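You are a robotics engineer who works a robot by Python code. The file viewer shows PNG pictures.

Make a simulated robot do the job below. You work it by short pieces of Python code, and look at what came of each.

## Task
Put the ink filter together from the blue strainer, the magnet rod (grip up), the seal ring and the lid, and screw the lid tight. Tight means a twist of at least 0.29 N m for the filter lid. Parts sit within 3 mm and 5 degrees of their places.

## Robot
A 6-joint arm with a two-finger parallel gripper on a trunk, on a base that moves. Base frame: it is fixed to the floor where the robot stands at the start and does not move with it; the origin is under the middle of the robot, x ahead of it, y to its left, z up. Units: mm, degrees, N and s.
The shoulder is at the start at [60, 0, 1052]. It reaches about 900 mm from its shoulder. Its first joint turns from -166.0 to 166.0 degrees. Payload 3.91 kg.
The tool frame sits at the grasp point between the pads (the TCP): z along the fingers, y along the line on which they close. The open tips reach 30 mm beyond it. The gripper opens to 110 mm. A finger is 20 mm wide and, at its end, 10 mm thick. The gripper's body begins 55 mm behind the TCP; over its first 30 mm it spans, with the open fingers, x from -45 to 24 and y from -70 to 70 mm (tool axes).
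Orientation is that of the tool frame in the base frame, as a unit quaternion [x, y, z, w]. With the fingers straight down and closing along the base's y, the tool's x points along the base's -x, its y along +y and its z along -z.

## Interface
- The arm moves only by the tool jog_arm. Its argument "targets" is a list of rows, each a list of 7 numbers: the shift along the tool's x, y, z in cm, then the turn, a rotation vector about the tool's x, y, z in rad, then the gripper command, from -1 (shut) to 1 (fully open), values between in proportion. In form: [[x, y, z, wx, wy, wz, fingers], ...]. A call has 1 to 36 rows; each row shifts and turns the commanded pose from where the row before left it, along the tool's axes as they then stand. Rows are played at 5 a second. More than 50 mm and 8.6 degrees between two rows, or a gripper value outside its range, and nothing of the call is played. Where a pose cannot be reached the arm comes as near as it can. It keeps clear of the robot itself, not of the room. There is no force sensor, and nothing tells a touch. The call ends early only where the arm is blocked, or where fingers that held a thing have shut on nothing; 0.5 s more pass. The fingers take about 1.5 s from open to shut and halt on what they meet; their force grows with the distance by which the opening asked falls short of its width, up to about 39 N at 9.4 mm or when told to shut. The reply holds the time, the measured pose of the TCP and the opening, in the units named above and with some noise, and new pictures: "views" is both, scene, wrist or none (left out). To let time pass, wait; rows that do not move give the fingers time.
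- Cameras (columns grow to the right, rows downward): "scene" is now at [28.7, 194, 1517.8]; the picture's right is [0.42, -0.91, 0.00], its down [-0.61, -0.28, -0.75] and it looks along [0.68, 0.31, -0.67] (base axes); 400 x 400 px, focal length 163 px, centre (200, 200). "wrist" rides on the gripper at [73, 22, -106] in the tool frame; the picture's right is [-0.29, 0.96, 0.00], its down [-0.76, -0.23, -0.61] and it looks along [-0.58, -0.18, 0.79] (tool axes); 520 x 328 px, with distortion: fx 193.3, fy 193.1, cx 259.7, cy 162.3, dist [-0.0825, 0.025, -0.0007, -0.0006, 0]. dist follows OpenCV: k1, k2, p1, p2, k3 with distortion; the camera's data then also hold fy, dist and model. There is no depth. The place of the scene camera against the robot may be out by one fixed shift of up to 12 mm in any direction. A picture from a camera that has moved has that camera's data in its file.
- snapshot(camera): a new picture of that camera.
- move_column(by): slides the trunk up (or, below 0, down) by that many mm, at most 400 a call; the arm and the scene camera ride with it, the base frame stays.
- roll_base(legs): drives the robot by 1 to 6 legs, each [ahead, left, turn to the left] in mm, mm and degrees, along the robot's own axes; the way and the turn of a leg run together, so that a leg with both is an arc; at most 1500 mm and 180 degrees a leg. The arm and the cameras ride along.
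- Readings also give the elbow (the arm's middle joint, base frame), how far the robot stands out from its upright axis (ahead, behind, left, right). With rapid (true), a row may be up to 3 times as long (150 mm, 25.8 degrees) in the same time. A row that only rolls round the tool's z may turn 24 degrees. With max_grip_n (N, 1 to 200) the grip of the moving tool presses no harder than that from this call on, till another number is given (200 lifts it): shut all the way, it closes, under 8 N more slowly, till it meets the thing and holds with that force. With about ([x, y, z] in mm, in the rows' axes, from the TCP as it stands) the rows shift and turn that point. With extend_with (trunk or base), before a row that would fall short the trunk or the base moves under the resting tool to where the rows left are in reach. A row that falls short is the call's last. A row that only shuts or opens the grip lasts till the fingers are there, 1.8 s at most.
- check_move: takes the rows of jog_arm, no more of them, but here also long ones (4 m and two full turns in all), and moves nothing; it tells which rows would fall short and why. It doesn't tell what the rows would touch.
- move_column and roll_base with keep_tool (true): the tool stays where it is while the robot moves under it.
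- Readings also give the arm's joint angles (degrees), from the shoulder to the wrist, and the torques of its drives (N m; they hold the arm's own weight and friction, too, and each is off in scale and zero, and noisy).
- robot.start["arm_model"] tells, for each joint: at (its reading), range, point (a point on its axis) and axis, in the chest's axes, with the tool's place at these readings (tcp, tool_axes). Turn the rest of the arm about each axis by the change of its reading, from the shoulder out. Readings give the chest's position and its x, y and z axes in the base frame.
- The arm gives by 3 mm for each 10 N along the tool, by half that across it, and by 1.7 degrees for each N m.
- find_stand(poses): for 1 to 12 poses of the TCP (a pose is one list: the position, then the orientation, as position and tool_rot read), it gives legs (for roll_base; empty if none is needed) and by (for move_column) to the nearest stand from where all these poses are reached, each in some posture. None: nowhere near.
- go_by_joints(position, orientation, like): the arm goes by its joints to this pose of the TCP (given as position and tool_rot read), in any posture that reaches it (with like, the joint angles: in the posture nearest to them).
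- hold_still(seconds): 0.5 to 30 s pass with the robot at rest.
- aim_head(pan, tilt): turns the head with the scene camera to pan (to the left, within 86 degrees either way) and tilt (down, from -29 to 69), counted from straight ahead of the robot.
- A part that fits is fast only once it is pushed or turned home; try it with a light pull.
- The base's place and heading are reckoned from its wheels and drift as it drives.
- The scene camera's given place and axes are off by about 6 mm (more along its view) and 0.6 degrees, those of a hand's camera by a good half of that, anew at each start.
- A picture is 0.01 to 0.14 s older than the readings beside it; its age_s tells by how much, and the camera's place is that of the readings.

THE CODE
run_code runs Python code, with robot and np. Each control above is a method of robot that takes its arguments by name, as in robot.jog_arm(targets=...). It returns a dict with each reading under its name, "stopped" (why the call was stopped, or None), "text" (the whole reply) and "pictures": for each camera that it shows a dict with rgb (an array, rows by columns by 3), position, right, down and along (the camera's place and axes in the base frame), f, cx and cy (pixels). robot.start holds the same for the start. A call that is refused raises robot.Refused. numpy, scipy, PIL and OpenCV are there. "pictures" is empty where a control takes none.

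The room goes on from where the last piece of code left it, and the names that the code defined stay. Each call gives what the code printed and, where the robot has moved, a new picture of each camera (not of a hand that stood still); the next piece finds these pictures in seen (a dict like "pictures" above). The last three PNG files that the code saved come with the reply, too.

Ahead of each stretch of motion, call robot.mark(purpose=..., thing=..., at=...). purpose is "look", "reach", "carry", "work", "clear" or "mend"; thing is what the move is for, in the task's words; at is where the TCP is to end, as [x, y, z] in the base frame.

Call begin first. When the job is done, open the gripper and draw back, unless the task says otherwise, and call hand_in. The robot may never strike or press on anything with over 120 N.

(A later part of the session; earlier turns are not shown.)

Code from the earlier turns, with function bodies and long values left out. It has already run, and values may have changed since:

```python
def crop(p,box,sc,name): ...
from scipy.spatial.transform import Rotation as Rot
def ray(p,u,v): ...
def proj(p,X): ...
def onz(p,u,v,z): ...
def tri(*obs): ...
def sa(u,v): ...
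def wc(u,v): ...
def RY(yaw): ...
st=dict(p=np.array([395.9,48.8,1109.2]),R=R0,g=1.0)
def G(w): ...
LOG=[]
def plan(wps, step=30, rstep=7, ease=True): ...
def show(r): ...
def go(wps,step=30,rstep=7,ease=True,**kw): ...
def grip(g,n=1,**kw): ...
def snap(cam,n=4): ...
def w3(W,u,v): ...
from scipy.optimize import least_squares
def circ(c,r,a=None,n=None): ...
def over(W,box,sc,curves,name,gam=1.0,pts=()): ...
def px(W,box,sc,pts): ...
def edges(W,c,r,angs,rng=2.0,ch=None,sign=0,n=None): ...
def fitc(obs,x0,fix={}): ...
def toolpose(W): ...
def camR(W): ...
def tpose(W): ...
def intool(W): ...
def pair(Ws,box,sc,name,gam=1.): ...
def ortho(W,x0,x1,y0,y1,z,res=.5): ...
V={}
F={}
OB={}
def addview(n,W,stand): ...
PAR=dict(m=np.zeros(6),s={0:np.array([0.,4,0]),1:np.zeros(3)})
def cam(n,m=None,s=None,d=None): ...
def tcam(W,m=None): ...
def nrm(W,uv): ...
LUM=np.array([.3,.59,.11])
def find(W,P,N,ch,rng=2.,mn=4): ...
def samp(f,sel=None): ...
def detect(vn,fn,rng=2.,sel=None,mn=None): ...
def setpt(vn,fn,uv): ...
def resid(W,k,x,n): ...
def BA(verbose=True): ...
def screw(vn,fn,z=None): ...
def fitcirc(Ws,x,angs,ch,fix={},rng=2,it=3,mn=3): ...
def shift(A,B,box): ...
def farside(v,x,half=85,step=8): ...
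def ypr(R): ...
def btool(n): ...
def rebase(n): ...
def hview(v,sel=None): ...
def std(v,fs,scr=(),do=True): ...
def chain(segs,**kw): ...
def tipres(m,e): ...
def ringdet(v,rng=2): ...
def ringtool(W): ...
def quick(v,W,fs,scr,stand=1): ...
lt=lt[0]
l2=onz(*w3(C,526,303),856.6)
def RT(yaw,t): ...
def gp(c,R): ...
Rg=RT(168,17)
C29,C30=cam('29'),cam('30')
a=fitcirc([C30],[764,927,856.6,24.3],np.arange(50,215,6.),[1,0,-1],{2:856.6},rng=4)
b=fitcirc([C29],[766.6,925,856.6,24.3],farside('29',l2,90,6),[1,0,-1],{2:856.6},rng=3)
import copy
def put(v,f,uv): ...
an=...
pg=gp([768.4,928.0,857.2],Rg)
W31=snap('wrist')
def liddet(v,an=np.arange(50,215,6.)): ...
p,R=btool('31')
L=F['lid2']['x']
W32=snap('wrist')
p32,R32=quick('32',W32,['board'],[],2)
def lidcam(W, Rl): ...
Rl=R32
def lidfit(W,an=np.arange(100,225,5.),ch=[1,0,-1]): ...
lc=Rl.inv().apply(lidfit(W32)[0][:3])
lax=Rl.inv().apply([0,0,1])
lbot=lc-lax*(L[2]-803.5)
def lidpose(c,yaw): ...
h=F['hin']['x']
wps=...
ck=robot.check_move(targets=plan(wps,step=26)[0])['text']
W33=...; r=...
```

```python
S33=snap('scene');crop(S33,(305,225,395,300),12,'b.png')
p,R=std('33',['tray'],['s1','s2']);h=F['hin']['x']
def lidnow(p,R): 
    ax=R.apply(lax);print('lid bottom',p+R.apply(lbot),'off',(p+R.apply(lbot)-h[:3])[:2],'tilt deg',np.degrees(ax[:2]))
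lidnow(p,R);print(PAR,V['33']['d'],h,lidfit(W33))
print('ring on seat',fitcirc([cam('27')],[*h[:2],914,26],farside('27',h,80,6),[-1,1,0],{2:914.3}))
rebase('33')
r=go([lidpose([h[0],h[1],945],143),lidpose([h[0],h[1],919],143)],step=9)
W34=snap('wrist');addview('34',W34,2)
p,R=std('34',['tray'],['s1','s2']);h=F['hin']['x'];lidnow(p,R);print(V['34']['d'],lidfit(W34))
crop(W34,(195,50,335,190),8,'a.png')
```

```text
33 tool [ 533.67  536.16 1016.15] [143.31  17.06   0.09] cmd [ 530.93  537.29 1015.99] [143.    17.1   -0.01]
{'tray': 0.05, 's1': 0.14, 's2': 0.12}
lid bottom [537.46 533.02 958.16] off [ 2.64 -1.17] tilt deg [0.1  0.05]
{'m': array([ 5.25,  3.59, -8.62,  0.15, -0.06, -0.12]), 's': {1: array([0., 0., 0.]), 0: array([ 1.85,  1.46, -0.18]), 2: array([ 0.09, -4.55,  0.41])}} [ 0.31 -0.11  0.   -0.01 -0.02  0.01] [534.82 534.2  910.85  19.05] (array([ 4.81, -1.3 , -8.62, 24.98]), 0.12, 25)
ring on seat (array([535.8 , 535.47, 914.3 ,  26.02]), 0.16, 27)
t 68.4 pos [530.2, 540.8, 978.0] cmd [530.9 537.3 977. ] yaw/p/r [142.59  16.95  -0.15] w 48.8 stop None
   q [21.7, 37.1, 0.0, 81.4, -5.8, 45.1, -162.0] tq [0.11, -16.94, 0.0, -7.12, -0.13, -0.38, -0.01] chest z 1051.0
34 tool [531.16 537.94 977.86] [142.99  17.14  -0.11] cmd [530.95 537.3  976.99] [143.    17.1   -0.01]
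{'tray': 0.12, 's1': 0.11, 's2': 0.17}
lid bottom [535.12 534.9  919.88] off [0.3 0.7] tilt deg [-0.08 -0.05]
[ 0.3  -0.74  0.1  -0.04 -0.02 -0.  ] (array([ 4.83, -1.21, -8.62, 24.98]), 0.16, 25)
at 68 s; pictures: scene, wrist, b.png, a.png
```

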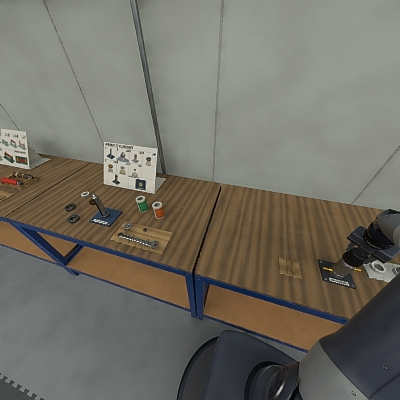

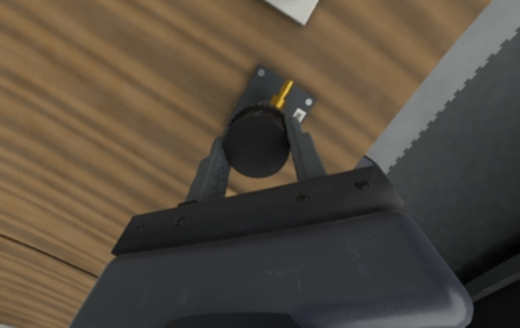

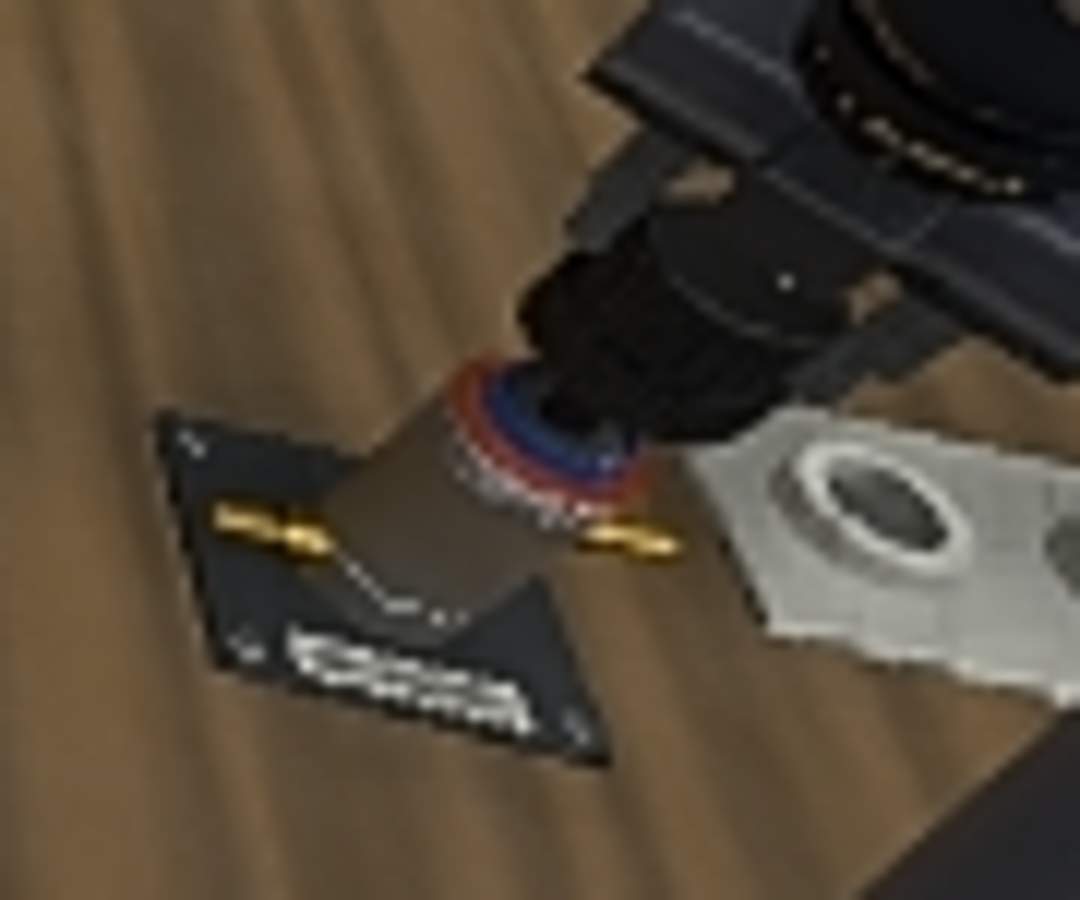

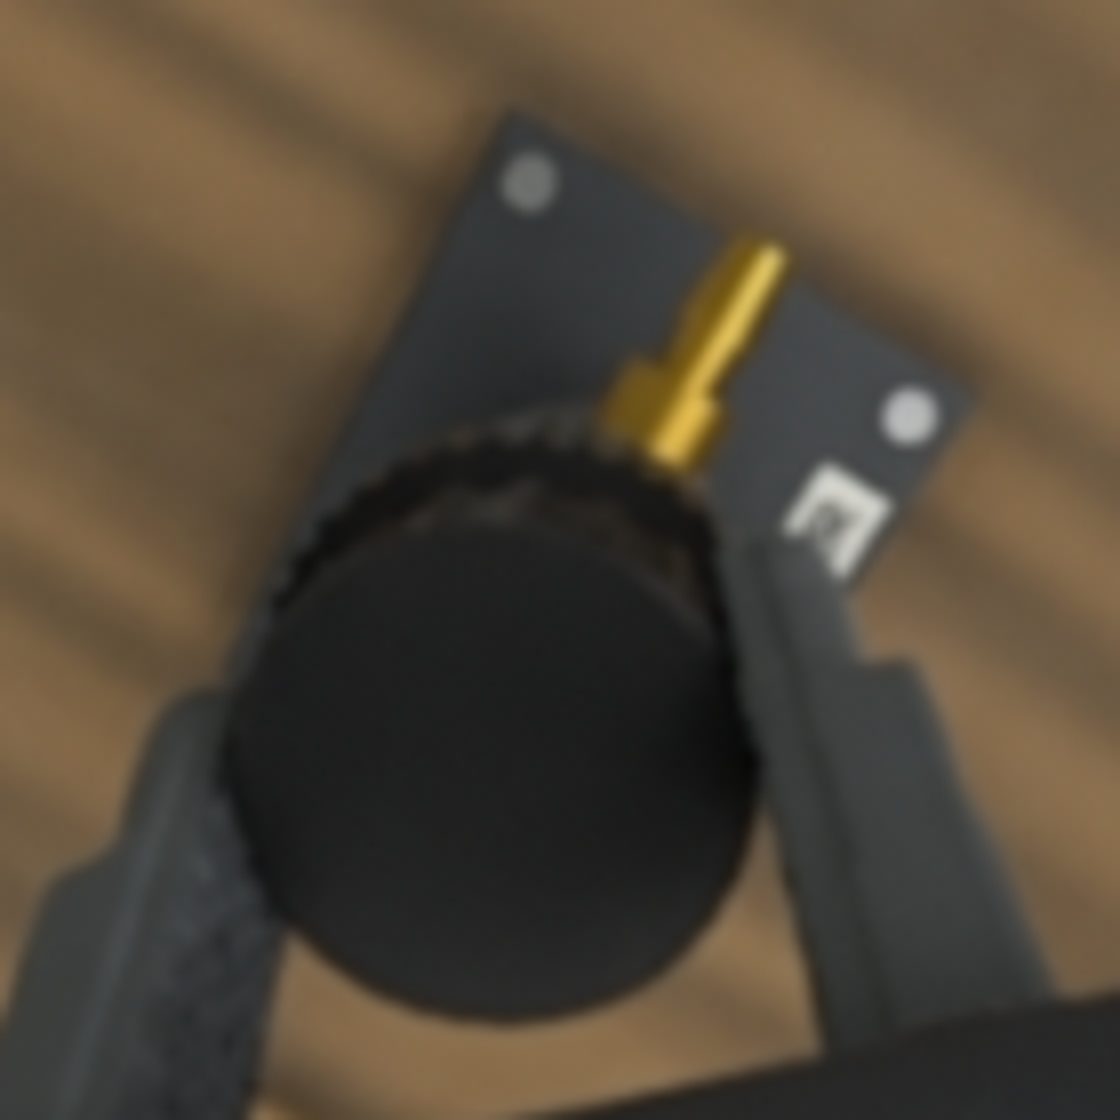

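```python
AM=robot.start['arm_model']
def fk(q):
    R=Rot.identity();t=np.zeros(3);P=[];A=[]
    for i in range(7):
        a=np.array(AM['axis'][i],float);p=np.array(AM['point'][i],float);P.append(R.apply(p)+t);A.append(R.apply(a))
        if np.linalg.norm(a)>.5:
            Ri=Rot.from_rotvec(a/np.linalg.norm(a)*np.radians(q[i]-AM['at'][i]));t=t+R.apply(p-Ri.apply(p));R=R*Ri
    return np.array(P),np.array(A),R.apply(AM['tcp'])+t,R.apply(AM['tool_axes'])
JI=[0,1,3,4,5,6]
def greg(q):
    P,A,T,X=fk(q);g=np.array([0,0,-1.]);M=np.zeros((6,10))
    for k,i in enumerate(JI):
        for j,(pt,last) in enumerate(((P[3],1),(P[5],3),(T,6))):
            if i<=last: M[k,j]=-A[i]@np.cross(pt-P[i],g)/1000
        M[k,3]=-A[i]@np.cross(X[0],g);M[k,4+k]=1
    return M
SG=np.array([.35,.45,.35,.08,.08,.04])
free=[r for r in LOG if not(17<r['time_s']<20)]
Mg=np.vstack([greg(r['joint angles'])/SG[:,None] for r in free]);yg=np.concatenate([np.array(r['joint torques'])[JI]/SG for r in free])
GP=np.linalg.lstsq(Mg,yg,rcond=None)[0];print(GP,((Mg@GP-yg).reshape(-1,6)*SG).std(0))
def wrench(r,pt=None):
    q=r['joint angles'];P,A,T,X=fk(q);c=T+(lbot if pt is None else pt)@X
    d=np.array(r['joint torques'])[JI]-greg(q)@GP
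    J=np.array([np.r_[np.cross(A[i],c-P[i])/1000,A[i]] for i in JI])
    w=np.linalg.lstsq(np.vstack([-J/SG[:,None],np.diag([0,0,0,1/.4,1/.4,0])]),np.r_[d/SG,np.zeros(6)],rcond=None)[0]
    print('   force on hand',w[:3].round(1),'moment',w[3:].round(2),'dtq',d.round(2));return w
wrench(LOG[-1]);
def watch(v):
    W=snap('wrist');p,R=quick(v,W,['tray'],['s1','s2'],2);lidnow(p,R);print(lidfit(W));wrench(LOG[-1]);return W,p,R
r=go([(st['p']+[0,-.2,-13],None,None)],step=3,ease=False)
W35,p,R=watch('35')
```

```text
[17.35 25.9   5.12  0.02  0.21  1.67  2.5   0.   -0.08 -0.01] [0.32 0.43 0.3  0.07 0.07 0.03]
   force on hand [-0.8  0.2 -0.8] moment [ 0.   -0.27  0.05] dtq [-0.09 -0.12 -0.58 -0.06  0.01  0.  ]
t 69.6 pos [530.8, 540.5, 967.9] cmd [530.9 537.1 964. ] yaw/p/r [142.61  16.98  -0.04] w 48.8 stop None
   q [21.7, 38.0, 0.0, 81.8, -6.0, 43.9, -161.8] tq [0.06, -12.21, -0.06, -4.68, 0.22, -0.48, -0.05] chest z 1052.9
35 tool [531.1  537.14 968.58] [143.01  17.05  -0.04] cmd [530.95 537.1  963.99] [143.    17.1   -0.01]
{'tray': 0.08, 's1': 0.02, 's2': 0.06}
lid bottom [534.95 534.1  910.59] off [ 0.13 -0.1 ] tilt deg [ 0.03 -0.06]
(array([ 4.92, -1.25, -8.62, 24.98]), 0.13, 25)
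   force on hand [-3.   1.   9.1] moment [-0.26 -0.07 -0.1 ] dtq [-0.14  4.71  1.72  0.29 -0.09 -0.04]
at 70 s; pictures: scene, wrist
```

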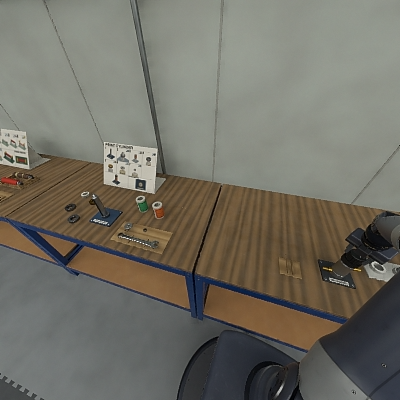

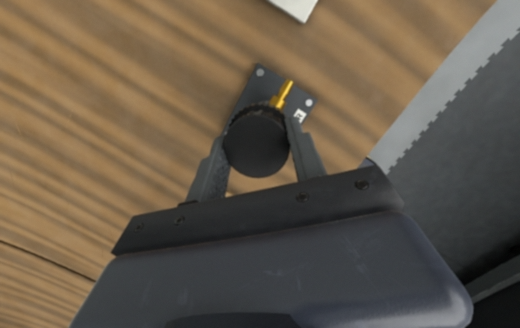

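```python
print({k:F[k]['x'] for k in('s1','s2','s3','s4','label','hin','btop')},np.mean([F[k]['x'] for k in('s1','s2','s3','s4')],0))
h=F['hin']['x']
for v in('6','7','8','15','16','22'):
    an=farside(v,h,85,6) if v in('6',) else np.r_[np.arange(-115,-70,5.),np.arange(75,120,5.)]+farside(v,h,0)[0]
    print(v,'outer',fitcirc([cam(v)],[*h[:3],26.3],an,[.3,0,-1] if v=='6' else -LUM,{2:h[2]-.5,3:26.5}))
for v in('5','6','7','12'):
    uv=OB[v,'hin'][0];print(v,'inner',fitc([(cam(v),*q) for q in uv],h,{2:h[2]}))
for v in('9','10','11','19','22','23','24','25'):
    C=cam(v);an=farside(v,h,45,6)+180
    a=fitcirc([C],[*h[:3],25.3],an,LUM,{2:h[2],3:25.3},rng=1.5);print(v,'highlight inner edge',a)
C=cam('20');over(C,(0,110,130,260),8,[circ(h[:3],26.3),circ([*h[:2],897.5],26.3),circ([*h[:2],809.3],25.5),circ([*h[:2],829],25.5)],'a.png',.8)
C=cam('35');b0=p+R.apply(lbot)
over(C,(215,90,305,150),16,[circ(b0,29.3),circ(b0+[0,0,22.5],29.3),circ([*h[:2],809.3],25.5)],'b.png',.5)
pair([W31,W35],(220,95,300,140),10,'c.png',.45)
```

```text
{'s1': array([501.83, 479.39, 810.62]), 's2': array([581.27, 489.33, 810.52]), 's3': array([488.99, 578.57, 810.45]), 's4': array([568.16, 588.72, 811.21]), 'label': array([496.8 , 529.14, 809.96,   7.39,   7.41,  35.45]), 'hin': array([534.82, 534.2 , 910.91,  19.05]), 'btop': array([535.19, 534.73, 926.16,  15.99])} [535.07 534.   810.7 ]
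6 outer (array([534.81, 533.9 , 910.41,  26.5 ]), 0.36, 29)
7 outer (array([535.14, 534.17, 910.41,  26.5 ]), 0.17, 17)
8 outer (array([535.43, 534.11, 910.41,  26.5 ]), 0.24, 18)
15 outer (array([534.88, 533.64, 910.41,  26.5 ]), 0.46, 17)
16 outer (array([534.93, 534.44, 910.41,  26.5 ]), 0.31, 16)
22 outer (array([535.77, 534.25, 910.41,  26.5 ]), 0.28, 16)
5 inner (array([534.89, 534.4 , 910.91,  18.52]), 0.34, 36)
6 inner (array([534.83, 534.04, 910.91,  19.21]), 0.22, 36)
7 inner (array([535.44, 534.51, 910.91,  19.82]), 0.09, 12)
12 inner (array([534.91, 535.46, 910.91,  20.13]), 0.09, 15)
9 highlight inner edge (array([536.04, 534.36, 910.91,  25.3 ]), 0.05, 16)
10 highlight inner edge (array([535.98, 534.31, 910.91,  25.3 ]), 0.08, 16)
11 highlight inner edge (array([536.12, 534.35, 910.91,  25.3 ]), 0.09, 16)
19 highlight inner edge (array([536.13, 534.32, 910.91,  25.3 ]), 0.07, 16)
22 highlight inner edge (array([536.31, 534.21, 910.91,  25.3 ]), 0.15, 16)
23 highlight inner edge (array([535.97, 534.5 , 910.91,  25.3 ]), 0.07, 16)
24 highlight inner edge (array([536.03, 534.36, 910.91,  25.3 ]), 0.09, 16)
25 highlight inner edge (array([535.92, 534.31, 910.91,  25.3 ]), 0.07, 16)
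at 70 s; pictures: a.png, b.png, c.png
```

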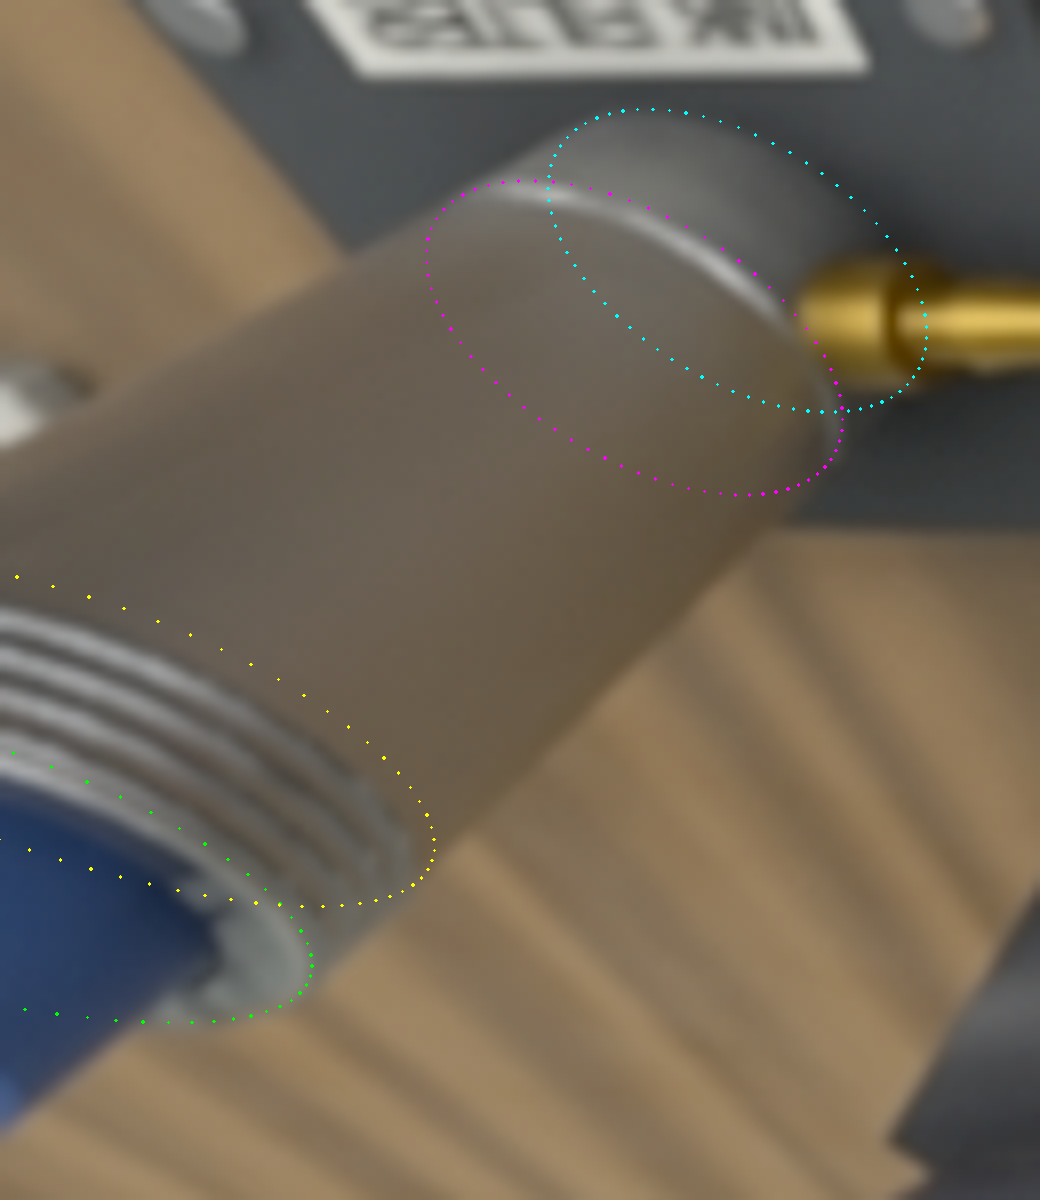

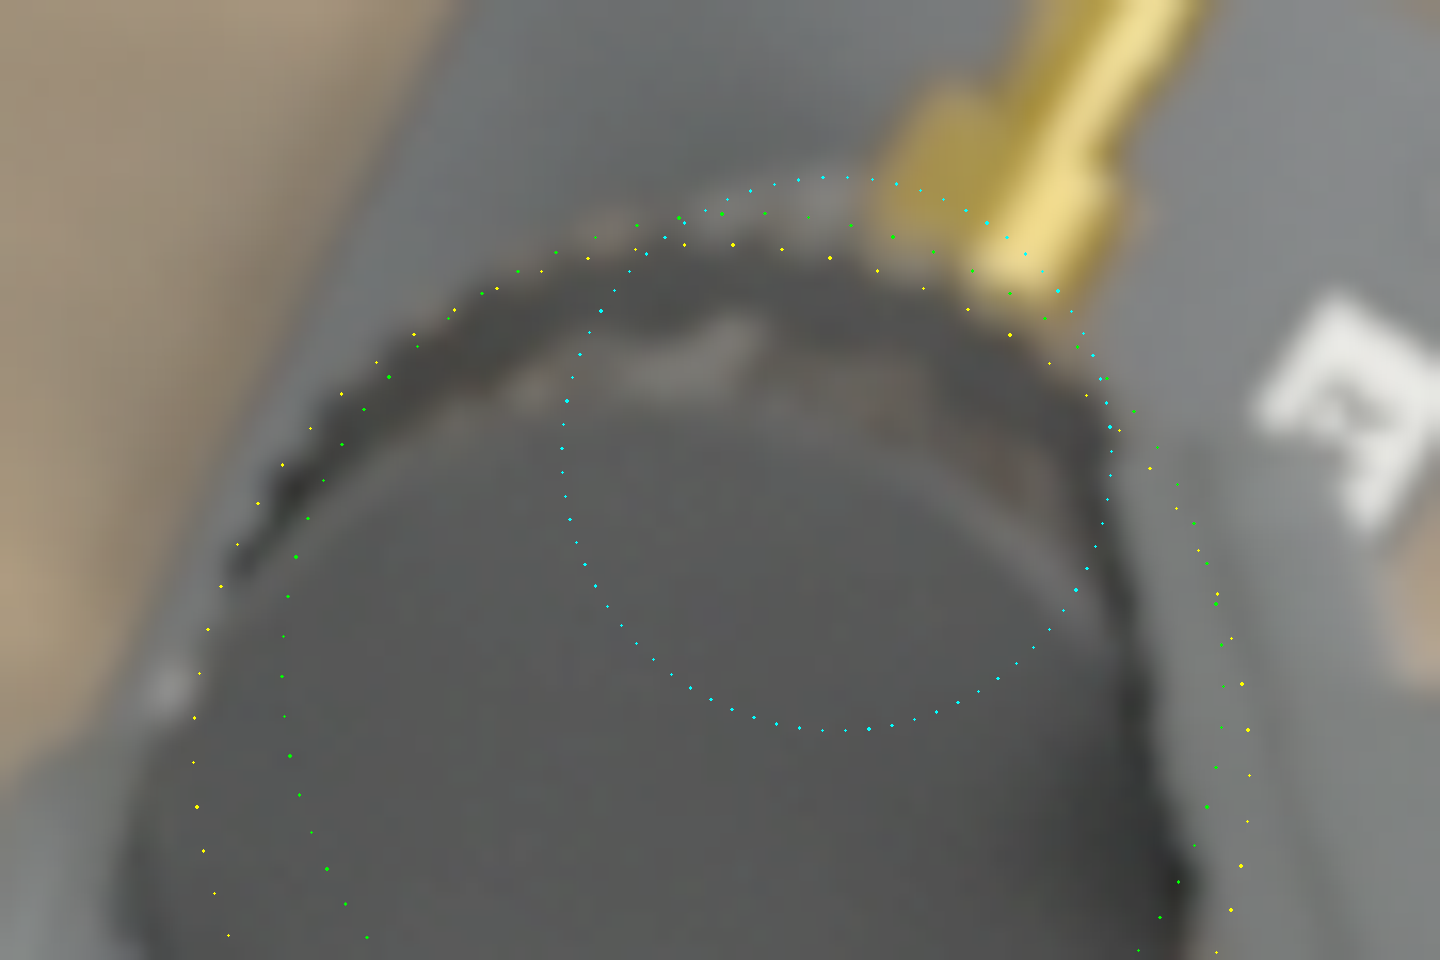

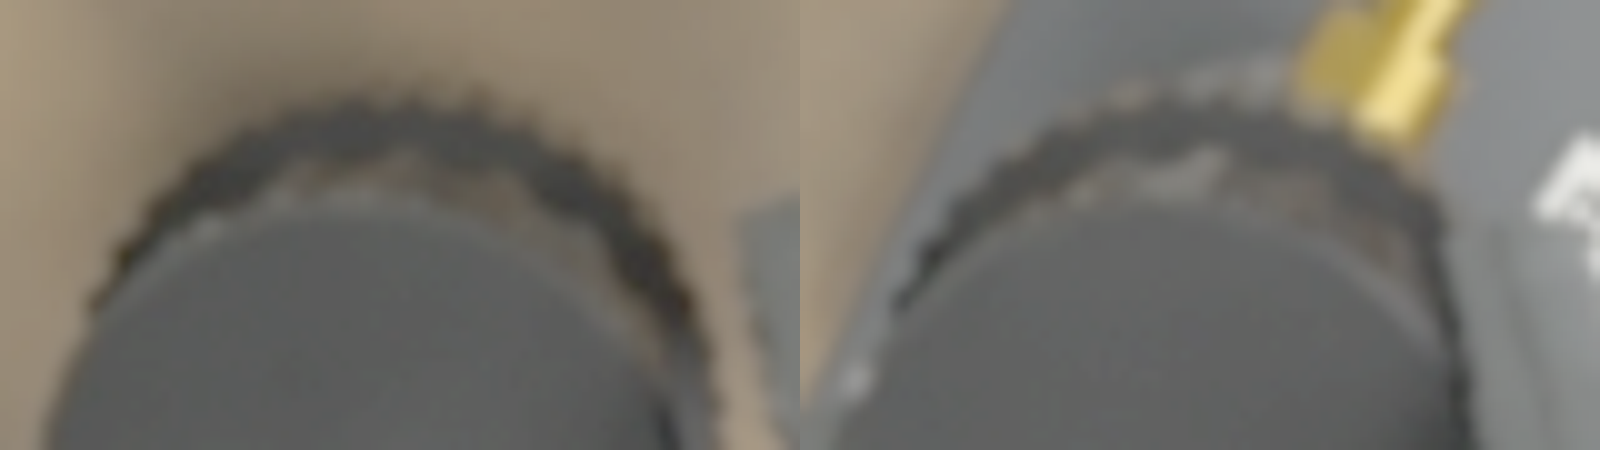

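```python
def turn(deg,dz=0,dxy=(0,0),stepdeg=7.5,check=False,**kw):
    c0=st['p']+st['R'].apply(lbot);Rs=st['R'];n=int(np.ceil(abs(deg)/stepdeg))
    w=np.ones(n+1) if n>3 else np.ones(n)
    if n>3: w[[0,-1]]=.5
    rows=[];p0,Rp=st['p'],Rs
    for t in np.cumsum(w)/w.sum():
        R=Rot.from_euler('z',-deg*t,degrees=True)*Rs;p=c0+np.r_[dxy,dz]*t-R.apply(lbot)
        rows.append([*map(float,Rp.inv().apply(p-p0)/10),*map(float,(Rp.inv()*R).as_rotvec()),float(st['g'])]);p0,Rp=p,R
    if check: return robot.check_move(targets=rows)['text']
    r=robot.jog_arm(targets=rows,**kw);st['p'],st['R']=p0,Rp;LOG.append(r);show(r)
    if r['stopped']: print(r['text'])
    return r
print(turn(320,stepdeg=10,check=True))
robot.mark(purpose='work',thing='lid',at=[535,534,962])
r=turn(105,dz=-.3)
W36=snap('wrist');addview('36',W36,2);wrench(r)
over(cam('36'),(0,0,520,328),3,[samp(F[k])[0] for k in('tray','label','board','redin','rodcup')]+[np.array([F[k]['x'] for k in('s1','s2','s3','s4')])],'a.png')
lidnow(*btool('36'));print(lidfit(W36))
```

```text
every row is in reach
t 73.0 pos [537.3, 541.1, 967.3] cmd [538.8 536.9 963.7] yaw/p/r [37.65 16.99  0.08] w 48.8 stop None
   q [17.7, 51.2, 0.0, 58.1, -14.4, 80.5, -53.0] tq [-0.1, -18.34, -0.03, -6.23, 0.19, 0.01, 0.06] chest z 1051.8
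   force on hand [-1.  -0.5  3.5] moment [-0.11 -0.19  0.14] dtq [-0.3   2.15  0.62  0.45 -0.11  0.07]
lid bottom [533.39 534.3  909.98] off [-1.43  0.1 ] tilt deg [0.12 0.03]
(array([ 5.11, -1.25, -8.62, 24.98]), 0.29, 25)
at 73 s; pictures: scene, wrist, a.png
```

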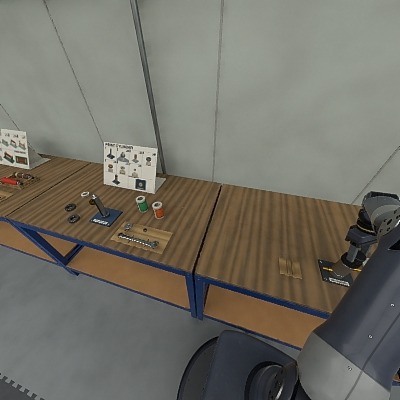

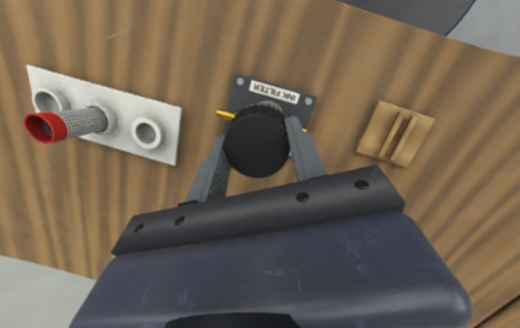

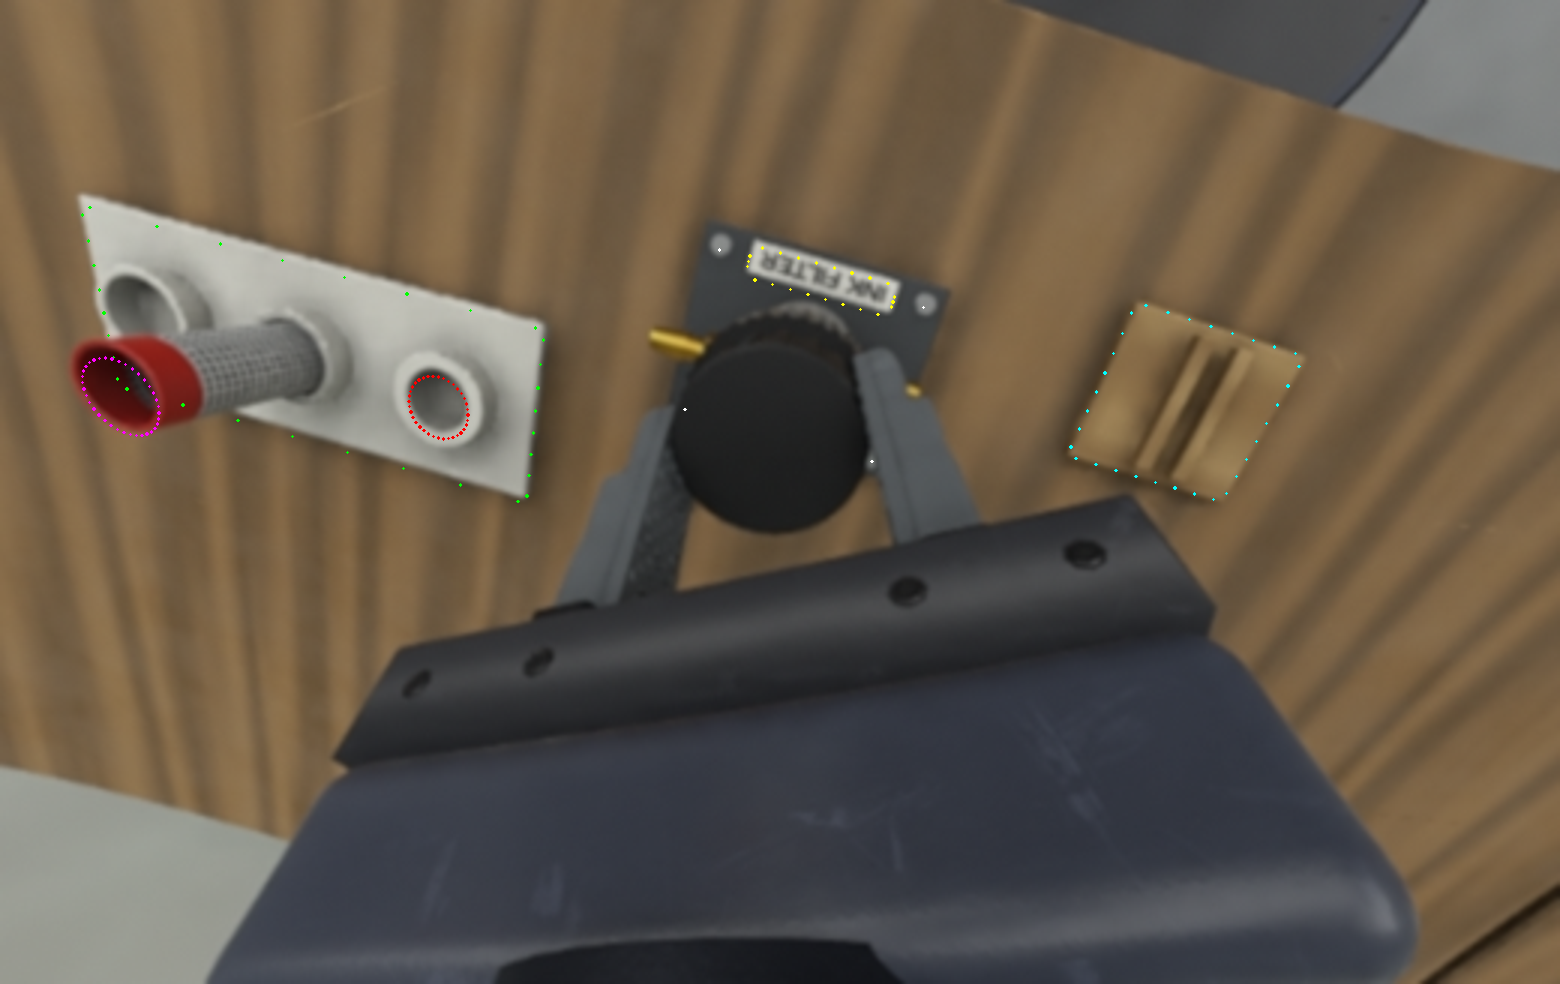

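```python
def pnp(v,fs,scr,sr=.3,rngs=(5,2.5,1.5)):
    for rng in rngs:
        for f in fs:
            if f=='rodcup': detect(v,f,rng,farside(v,F[f]['x'],110,15)+180)
            elif f=='redin':
                if rng<2: detect(v,f,1.3)
            else: detect(v,f,rng)
        for s_ in scr: screw(v,s_)
        def fun(d):
            C=cam(v,d=d);r=np.concatenate([resid(C,F[f]['k'],F[f]['x'],n) for (vv,f),(uv,n) in OB.items() if vv==v])/(.4 if rng<3 else 1.5)
            return np.r_[np.sign(r)*np.sqrt(np.log1p(r*r)),d/[2,2,2,sr/2,sr/2,sr*2]]
        V[v]['d']=least_squares(fun,V[v]['d']).x
    p,R=btool(v);print(v,'tool',p,ypr(R),'d',V[v]['d'])
    print({f:round(float(np.median(abs(resid(cam(v),F[f]['k'],F[f]['x'],n)))),2) for (vv,f),(uv,n) in OB.items() if vv==v})
    lidnow(p,R);return p,R
p,R=pnp('36',['tray','label','board','rodcup','redin'],['s1','s3'])
for v in('34','35'): pnp(v,['tray'],['s1','s2'],rngs=(1.5,))
b0=p+R.apply(lbot)
over(cam('36'),(210,70,320,185),10,[circ(b0,29.3),circ(b0+[0,0,22.5],29.3),circ([*h[:2],809.3],25.5)],'b.png',.5)
S36=snap('scene');crop(S36,(305,225,395,300),12,'a.png')
```

```text
36 tool [539.49 537.63 967.79] [38.66 17.15 -0.02] d [ 1.82 -0.09 -0.24 -0.01 -0.09  0.53]
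{'tray': 0.14, 'label': 0.04, 'board': 0.07, 'rodcup': 0.08, 's1': 0.2, 's3': 0.05, 'redin': 0.13}
lid bottom [535.5  534.6  909.81] off [0.68 0.4 ] tilt deg [0.03 0.04]
34 tool [531.29 537.85 977.72] [142.92  17.13  -0.11] d [ 0.38 -0.87 -0.05 -0.03 -0.02 -0.07]
{'tray': 0.09, 's1': 0.08, 's2': 0.14}
lid bottom [535.24 534.81 919.74] off [0.42 0.61] tilt deg [-0.08 -0.06]
35 tool [531.06 537.15 968.43] [143.04  17.05  -0.04] d [-0.05  0.37 -0.27  0.01  0.    0.04]
{'tray': 0.08, 's1': 0.03, 's2': 0.06}
lid bottom [534.91 534.1  910.44] off [ 0.09 -0.1 ] tilt deg [ 0.03 -0.05]
at 73 s; pictures: b.png, a.png
```

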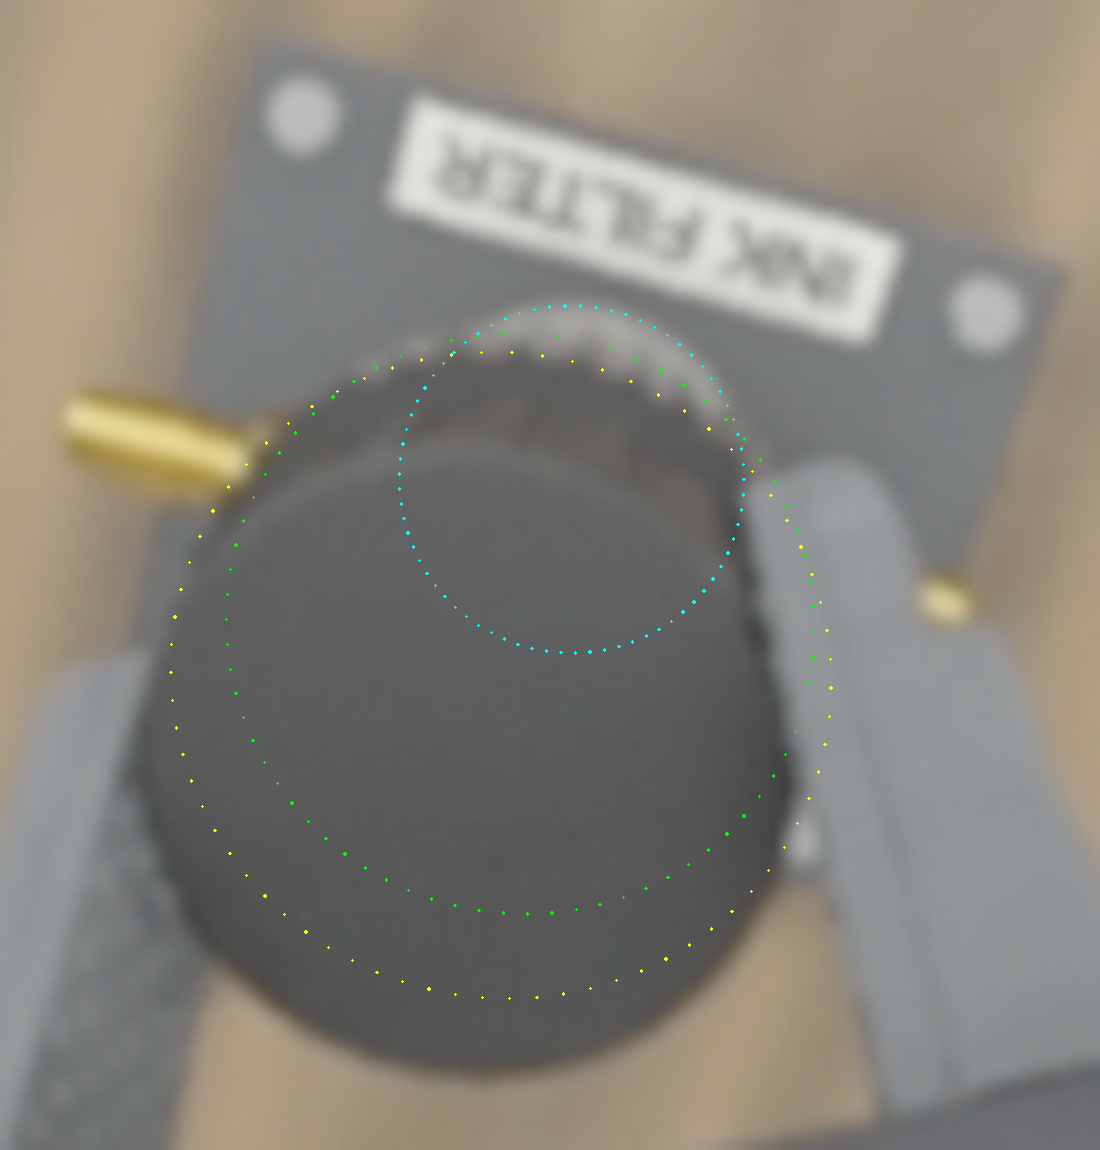

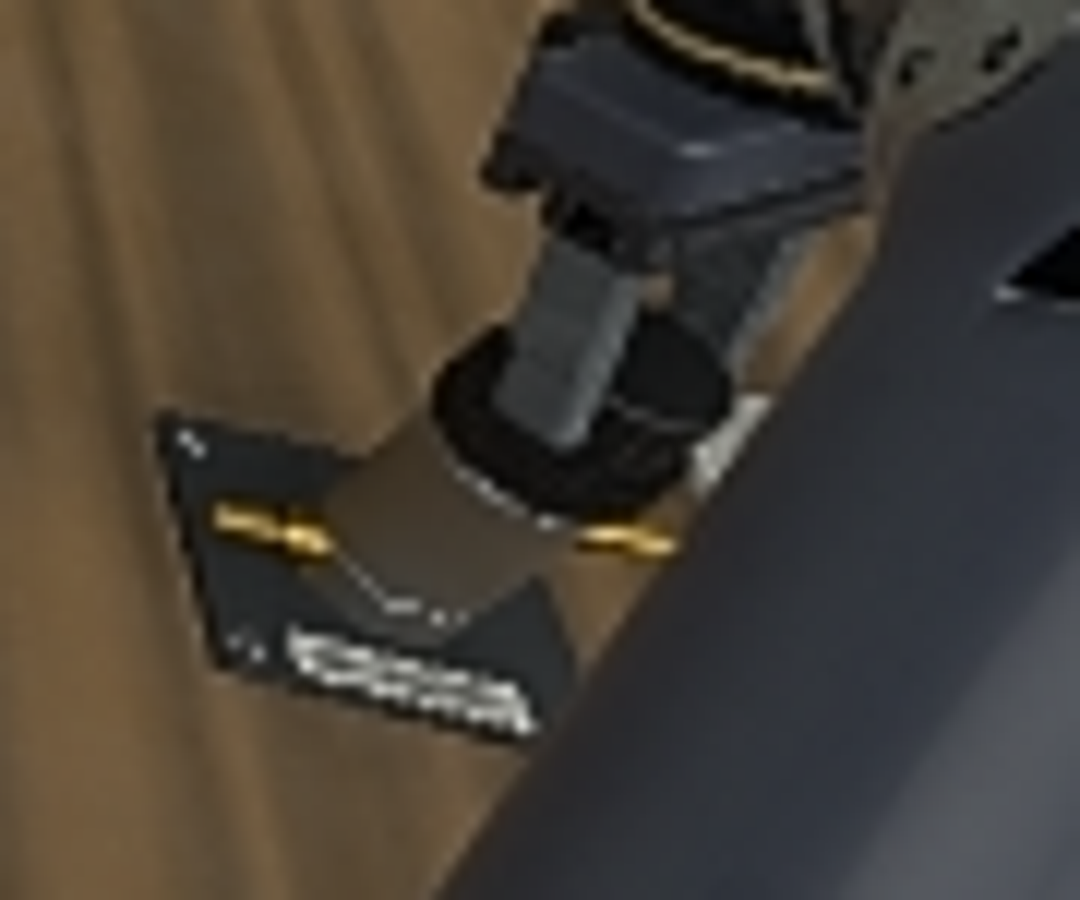

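```python
r=turn(110,dz=-.9)
W37=snap('wrist');addview('37',W37,2);wrench(r)
over(cam('37'),(0,0,520,328),3,[samp(F[k])[0] for k in('tray','label','board','redin','rodcup')]+[np.array([F[k]['x'] for k in('s1','s2','s3','s4')])],'a.png')
lidnow(*btool('37'));print(lidfit(W37))
```

```text
t 76.5 pos [535.6, 532.7, 966.9] cmd [536.2 529.2 962.8] yaw/p/r [-72.39  17.12   0.02] w 48.8 stop None
   q [28.1, 53.4, 0.0, 54.2, 11.6, 85.2, 40.7] tq [-0.53, -18.36, -0.09, -5.49, 0.63, -0.09, 0.05] chest z 1051.8
   force on hand [-0.6 -1.6  5.1] moment [-0.11  0.13  0.13] dtq [-0.73  2.65  1.42  0.41 -0.26  0.06]
lid bottom [534.07 532.65 909.18] off [-0.75 -1.54] tilt deg [-0.   -0.13]
(array([ 4.9 , -1.23, -8.62, 24.98]), 0.17, 25)
at 76 s; pictures: scene, wrist, a.png
```

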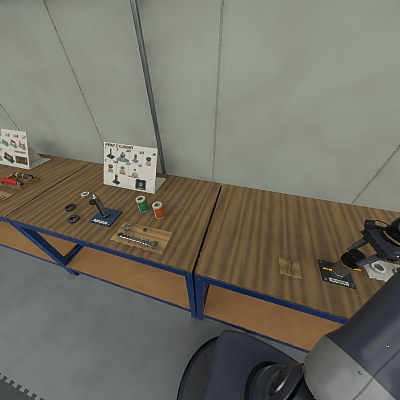

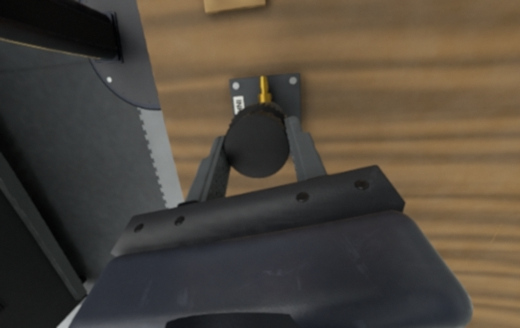

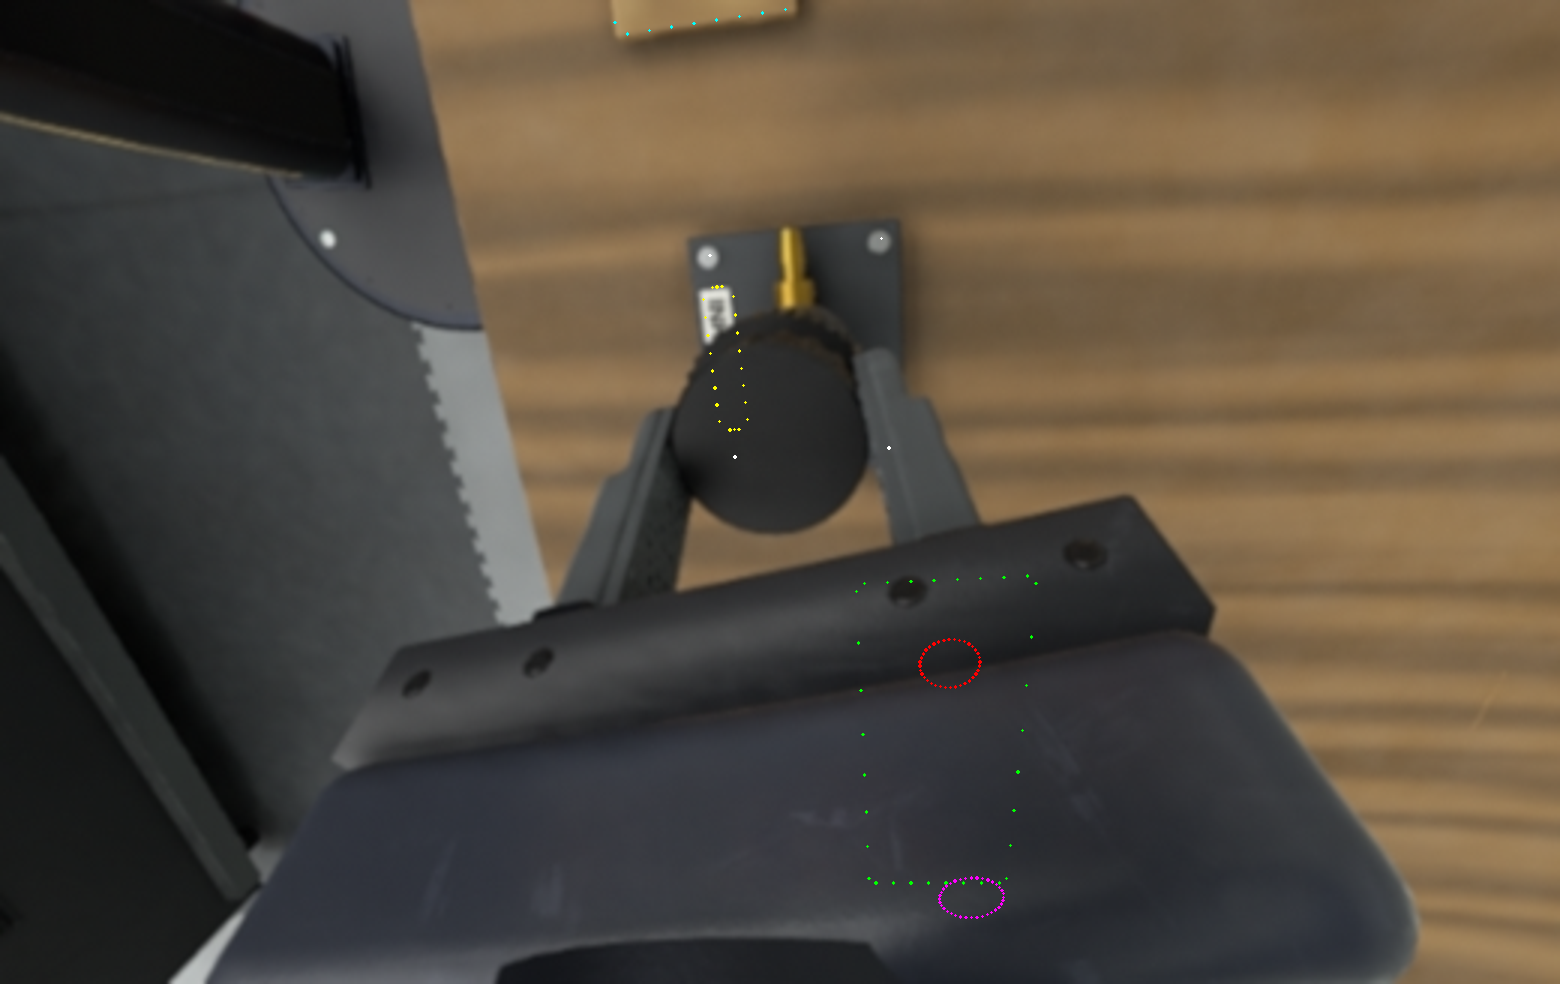

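```python
pnp('37',['board'],['s3','s4'])
r=turn(60,dz=-.5,max_grip_n=20);w=wrench(r)
if abs(r['joint torques'][6])<.2 and not r['stopped']:
    r=turn(45,dz=-.3);w=wrench(r)
W38=snap('wrist');addview('38',W38,2)
over(cam('38'),(0,0,520,328),3,[samp(F[k])[0] for k in('tray','label','board','redin','rodcup')]+[np.array([F[k]['x'] for k in('s1','s2','s3','s4')])],'a.png')
lidnow(*btool('38'));print(lidfit(W38));print(r['text'])
```

```text
37 tool [536.62 528.88 967.86] [-71.6   17.27   0.08] d [ 0.87  1.05  0.76  0.05 -0.03  0.27]
{'board': 0.08, 's3': 0.24, 's4': 0.12}
lid bottom [535.22 533.82 909.89] off [ 0.4  -0.38] tilt deg [-0.03 -0.18]
t 78.5 pos [531.3, 534.2, 966.2] cmd [531.4 530.4 962.3] yaw/p/r [-132.14   17.2     0.08] w 48.9 stop None
   q [30.3, 44.4, 0.0, 70.9, 19.2, 62.7, 92.0] tq [1.63, -15.12, -0.04, -4.93, -0.43, -0.57, 0.01] chest z 1052.6
   force on hand [0.1 2.6 7.2] moment [-0.09  0.15  0.06] dtq [ 1.43  3.58  1.66 -0.73 -0.48  0.02]
t 80.2 pos [529.5, 538.0, 965.9] cmd [529.9 533.9 962. ] yaw/p/r [-177.2    17.38    0.08] w 48.9 stop None
   q [27.1, 39.0, 0.0, 80.6, 12.3, 46.1, 141.3] tq [1.62, -13.47, -0.05, -5.04, -0.17, -0.31, 0.04] chest z 1052.6
   force on hand [-0.8  3.   6.6] moment [-0.4  -0.07 -0.03] dtq [ 1.42  3.7   1.35 -0.33  0.03  0.05]
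lid bottom [533.04 532.9  907.42] off [-1.77 -1.3 ] tilt deg [-0.23  0.03]
(array([ 4.9 , -1.12, -8.62, 24.98]), 0.13, 25)
time_s: 80.2
position: [529.5, 538.0, 965.9]
tool_rot: [0.988, 0.024, 0.151, -0.003]
grip_width: 48.9
joint angles: [27.1, 39.0, 0.0, 80.6, 12.3, 46.1, 141.3]
joint torques: [1.62, -13.47, -0.05, -5.04, -0.17, -0.31, 0.04]
elbow: [223.9, 664.7, 1353.5]
joints allow a turn about the tool's z of: [30.0, -310.0]
trunk travel left (down, up): [-492.0, 98.0]
robot x, y, heading: [-13.4, 764.2, -1.0]
stands out: [613.0, 296.0, 296.0, 296.0]
chest position: [-16.0, 766.1, 1052.6]
chest axes: [[0.9998, -0.0219, -0.0003], [0.0219, 0.9998, -0.0004], [0.0003, 0.0004, 1.0]]
head pan, tilt: [24.6, 41.8]
at 80 s; pictures: scene, wrist, a.png
```

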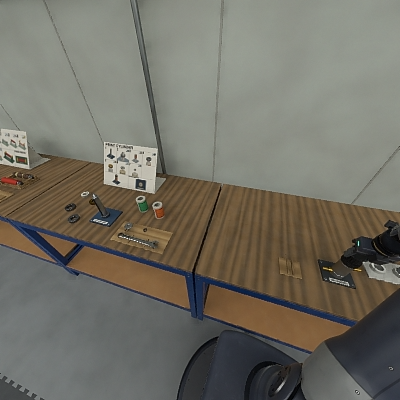

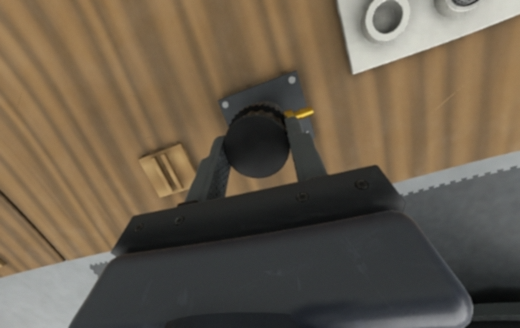

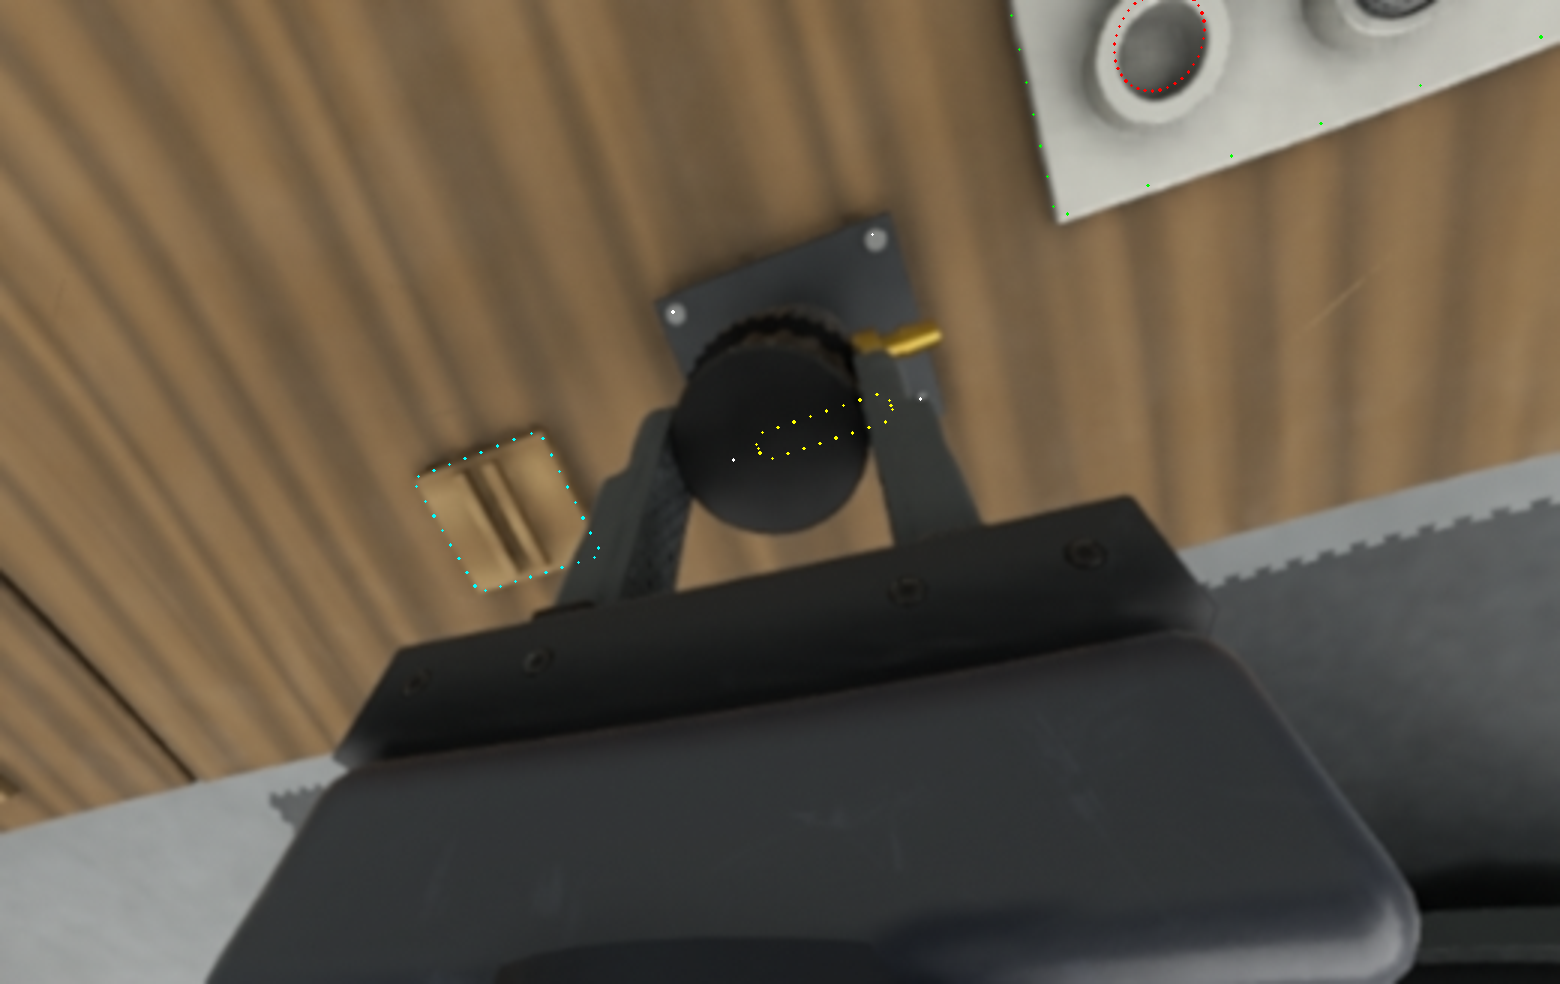

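```python
pnp('38',['tray','board'],['s2','s4'])
r=turn(20,dz=2.2);w=wrench(r)
def upright_rows(c,yaw0,roll,g):
    # open, un-lean about the lid's axis, then roll back
    keep=dict(st);rows=[[0,0,0,0,0,0,g]];st['g']=g
    rr,end=plan([(c,RY(yaw0),g)],step=10,rstep=7,ease=False);rows+=rr
    n=int(np.ceil(abs(roll)/23))+1;wv=np.ones(n);wv[[0,-1]]=.5
    rows+=[[0,0,0,0,0,float(-np.radians(roll*a/wv.sum())),g] for a in wv]
    st.update(keep);return rows,(np.array(c,float),RY(yaw0+roll),g)
if abs(r['joint torques'][6])<.2:
    c=st['p']+st['R'].apply(lbot);y0=ypr(st['R'])[0];print(c,y0)
    rows,end=upright_rows([c[0],c[1],964.2],y0,338,G(66))
    ck=robot.check_move(targets=rows)['text'];print(ck)
```

```text
38 tool [529.8  533.6  965.77] [-176.33   17.39    0.01] d [ 2.01  1.04  0.42  0.03 -0.05  0.42]
{'tray': 0.06, 'board': 0.09, 's2': 0.12, 's4': 0.26}
lid bottom [535.05 533.78 907.81] off [ 0.23 -0.42] tilt deg [-0.29  0.  ]
t 81.2 pos [529.9, 538.3, 965.9] cmd [530.1 535.6 964.2] yaw/p/r [163.02  17.21  -0.01] w 48.9 stop None
   q [24.5, 38.0, 0.0, 82.4, 3.8, 42.6, 169.0] tq [0.29, -14.95, -0.06, -5.75, -0.02, -0.04, 0.02] chest z 1052.6
   force on hand [-0.7  0.5  2.6] moment [-0.12 -0.37  0.03] dtq [ 0.09  1.92  0.6  -0.07  0.37  0.03]
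[534.82 534.   906.2 ] 163.00000000000003
every row is in reach
at 81 s; pictures: scene, wrist
```

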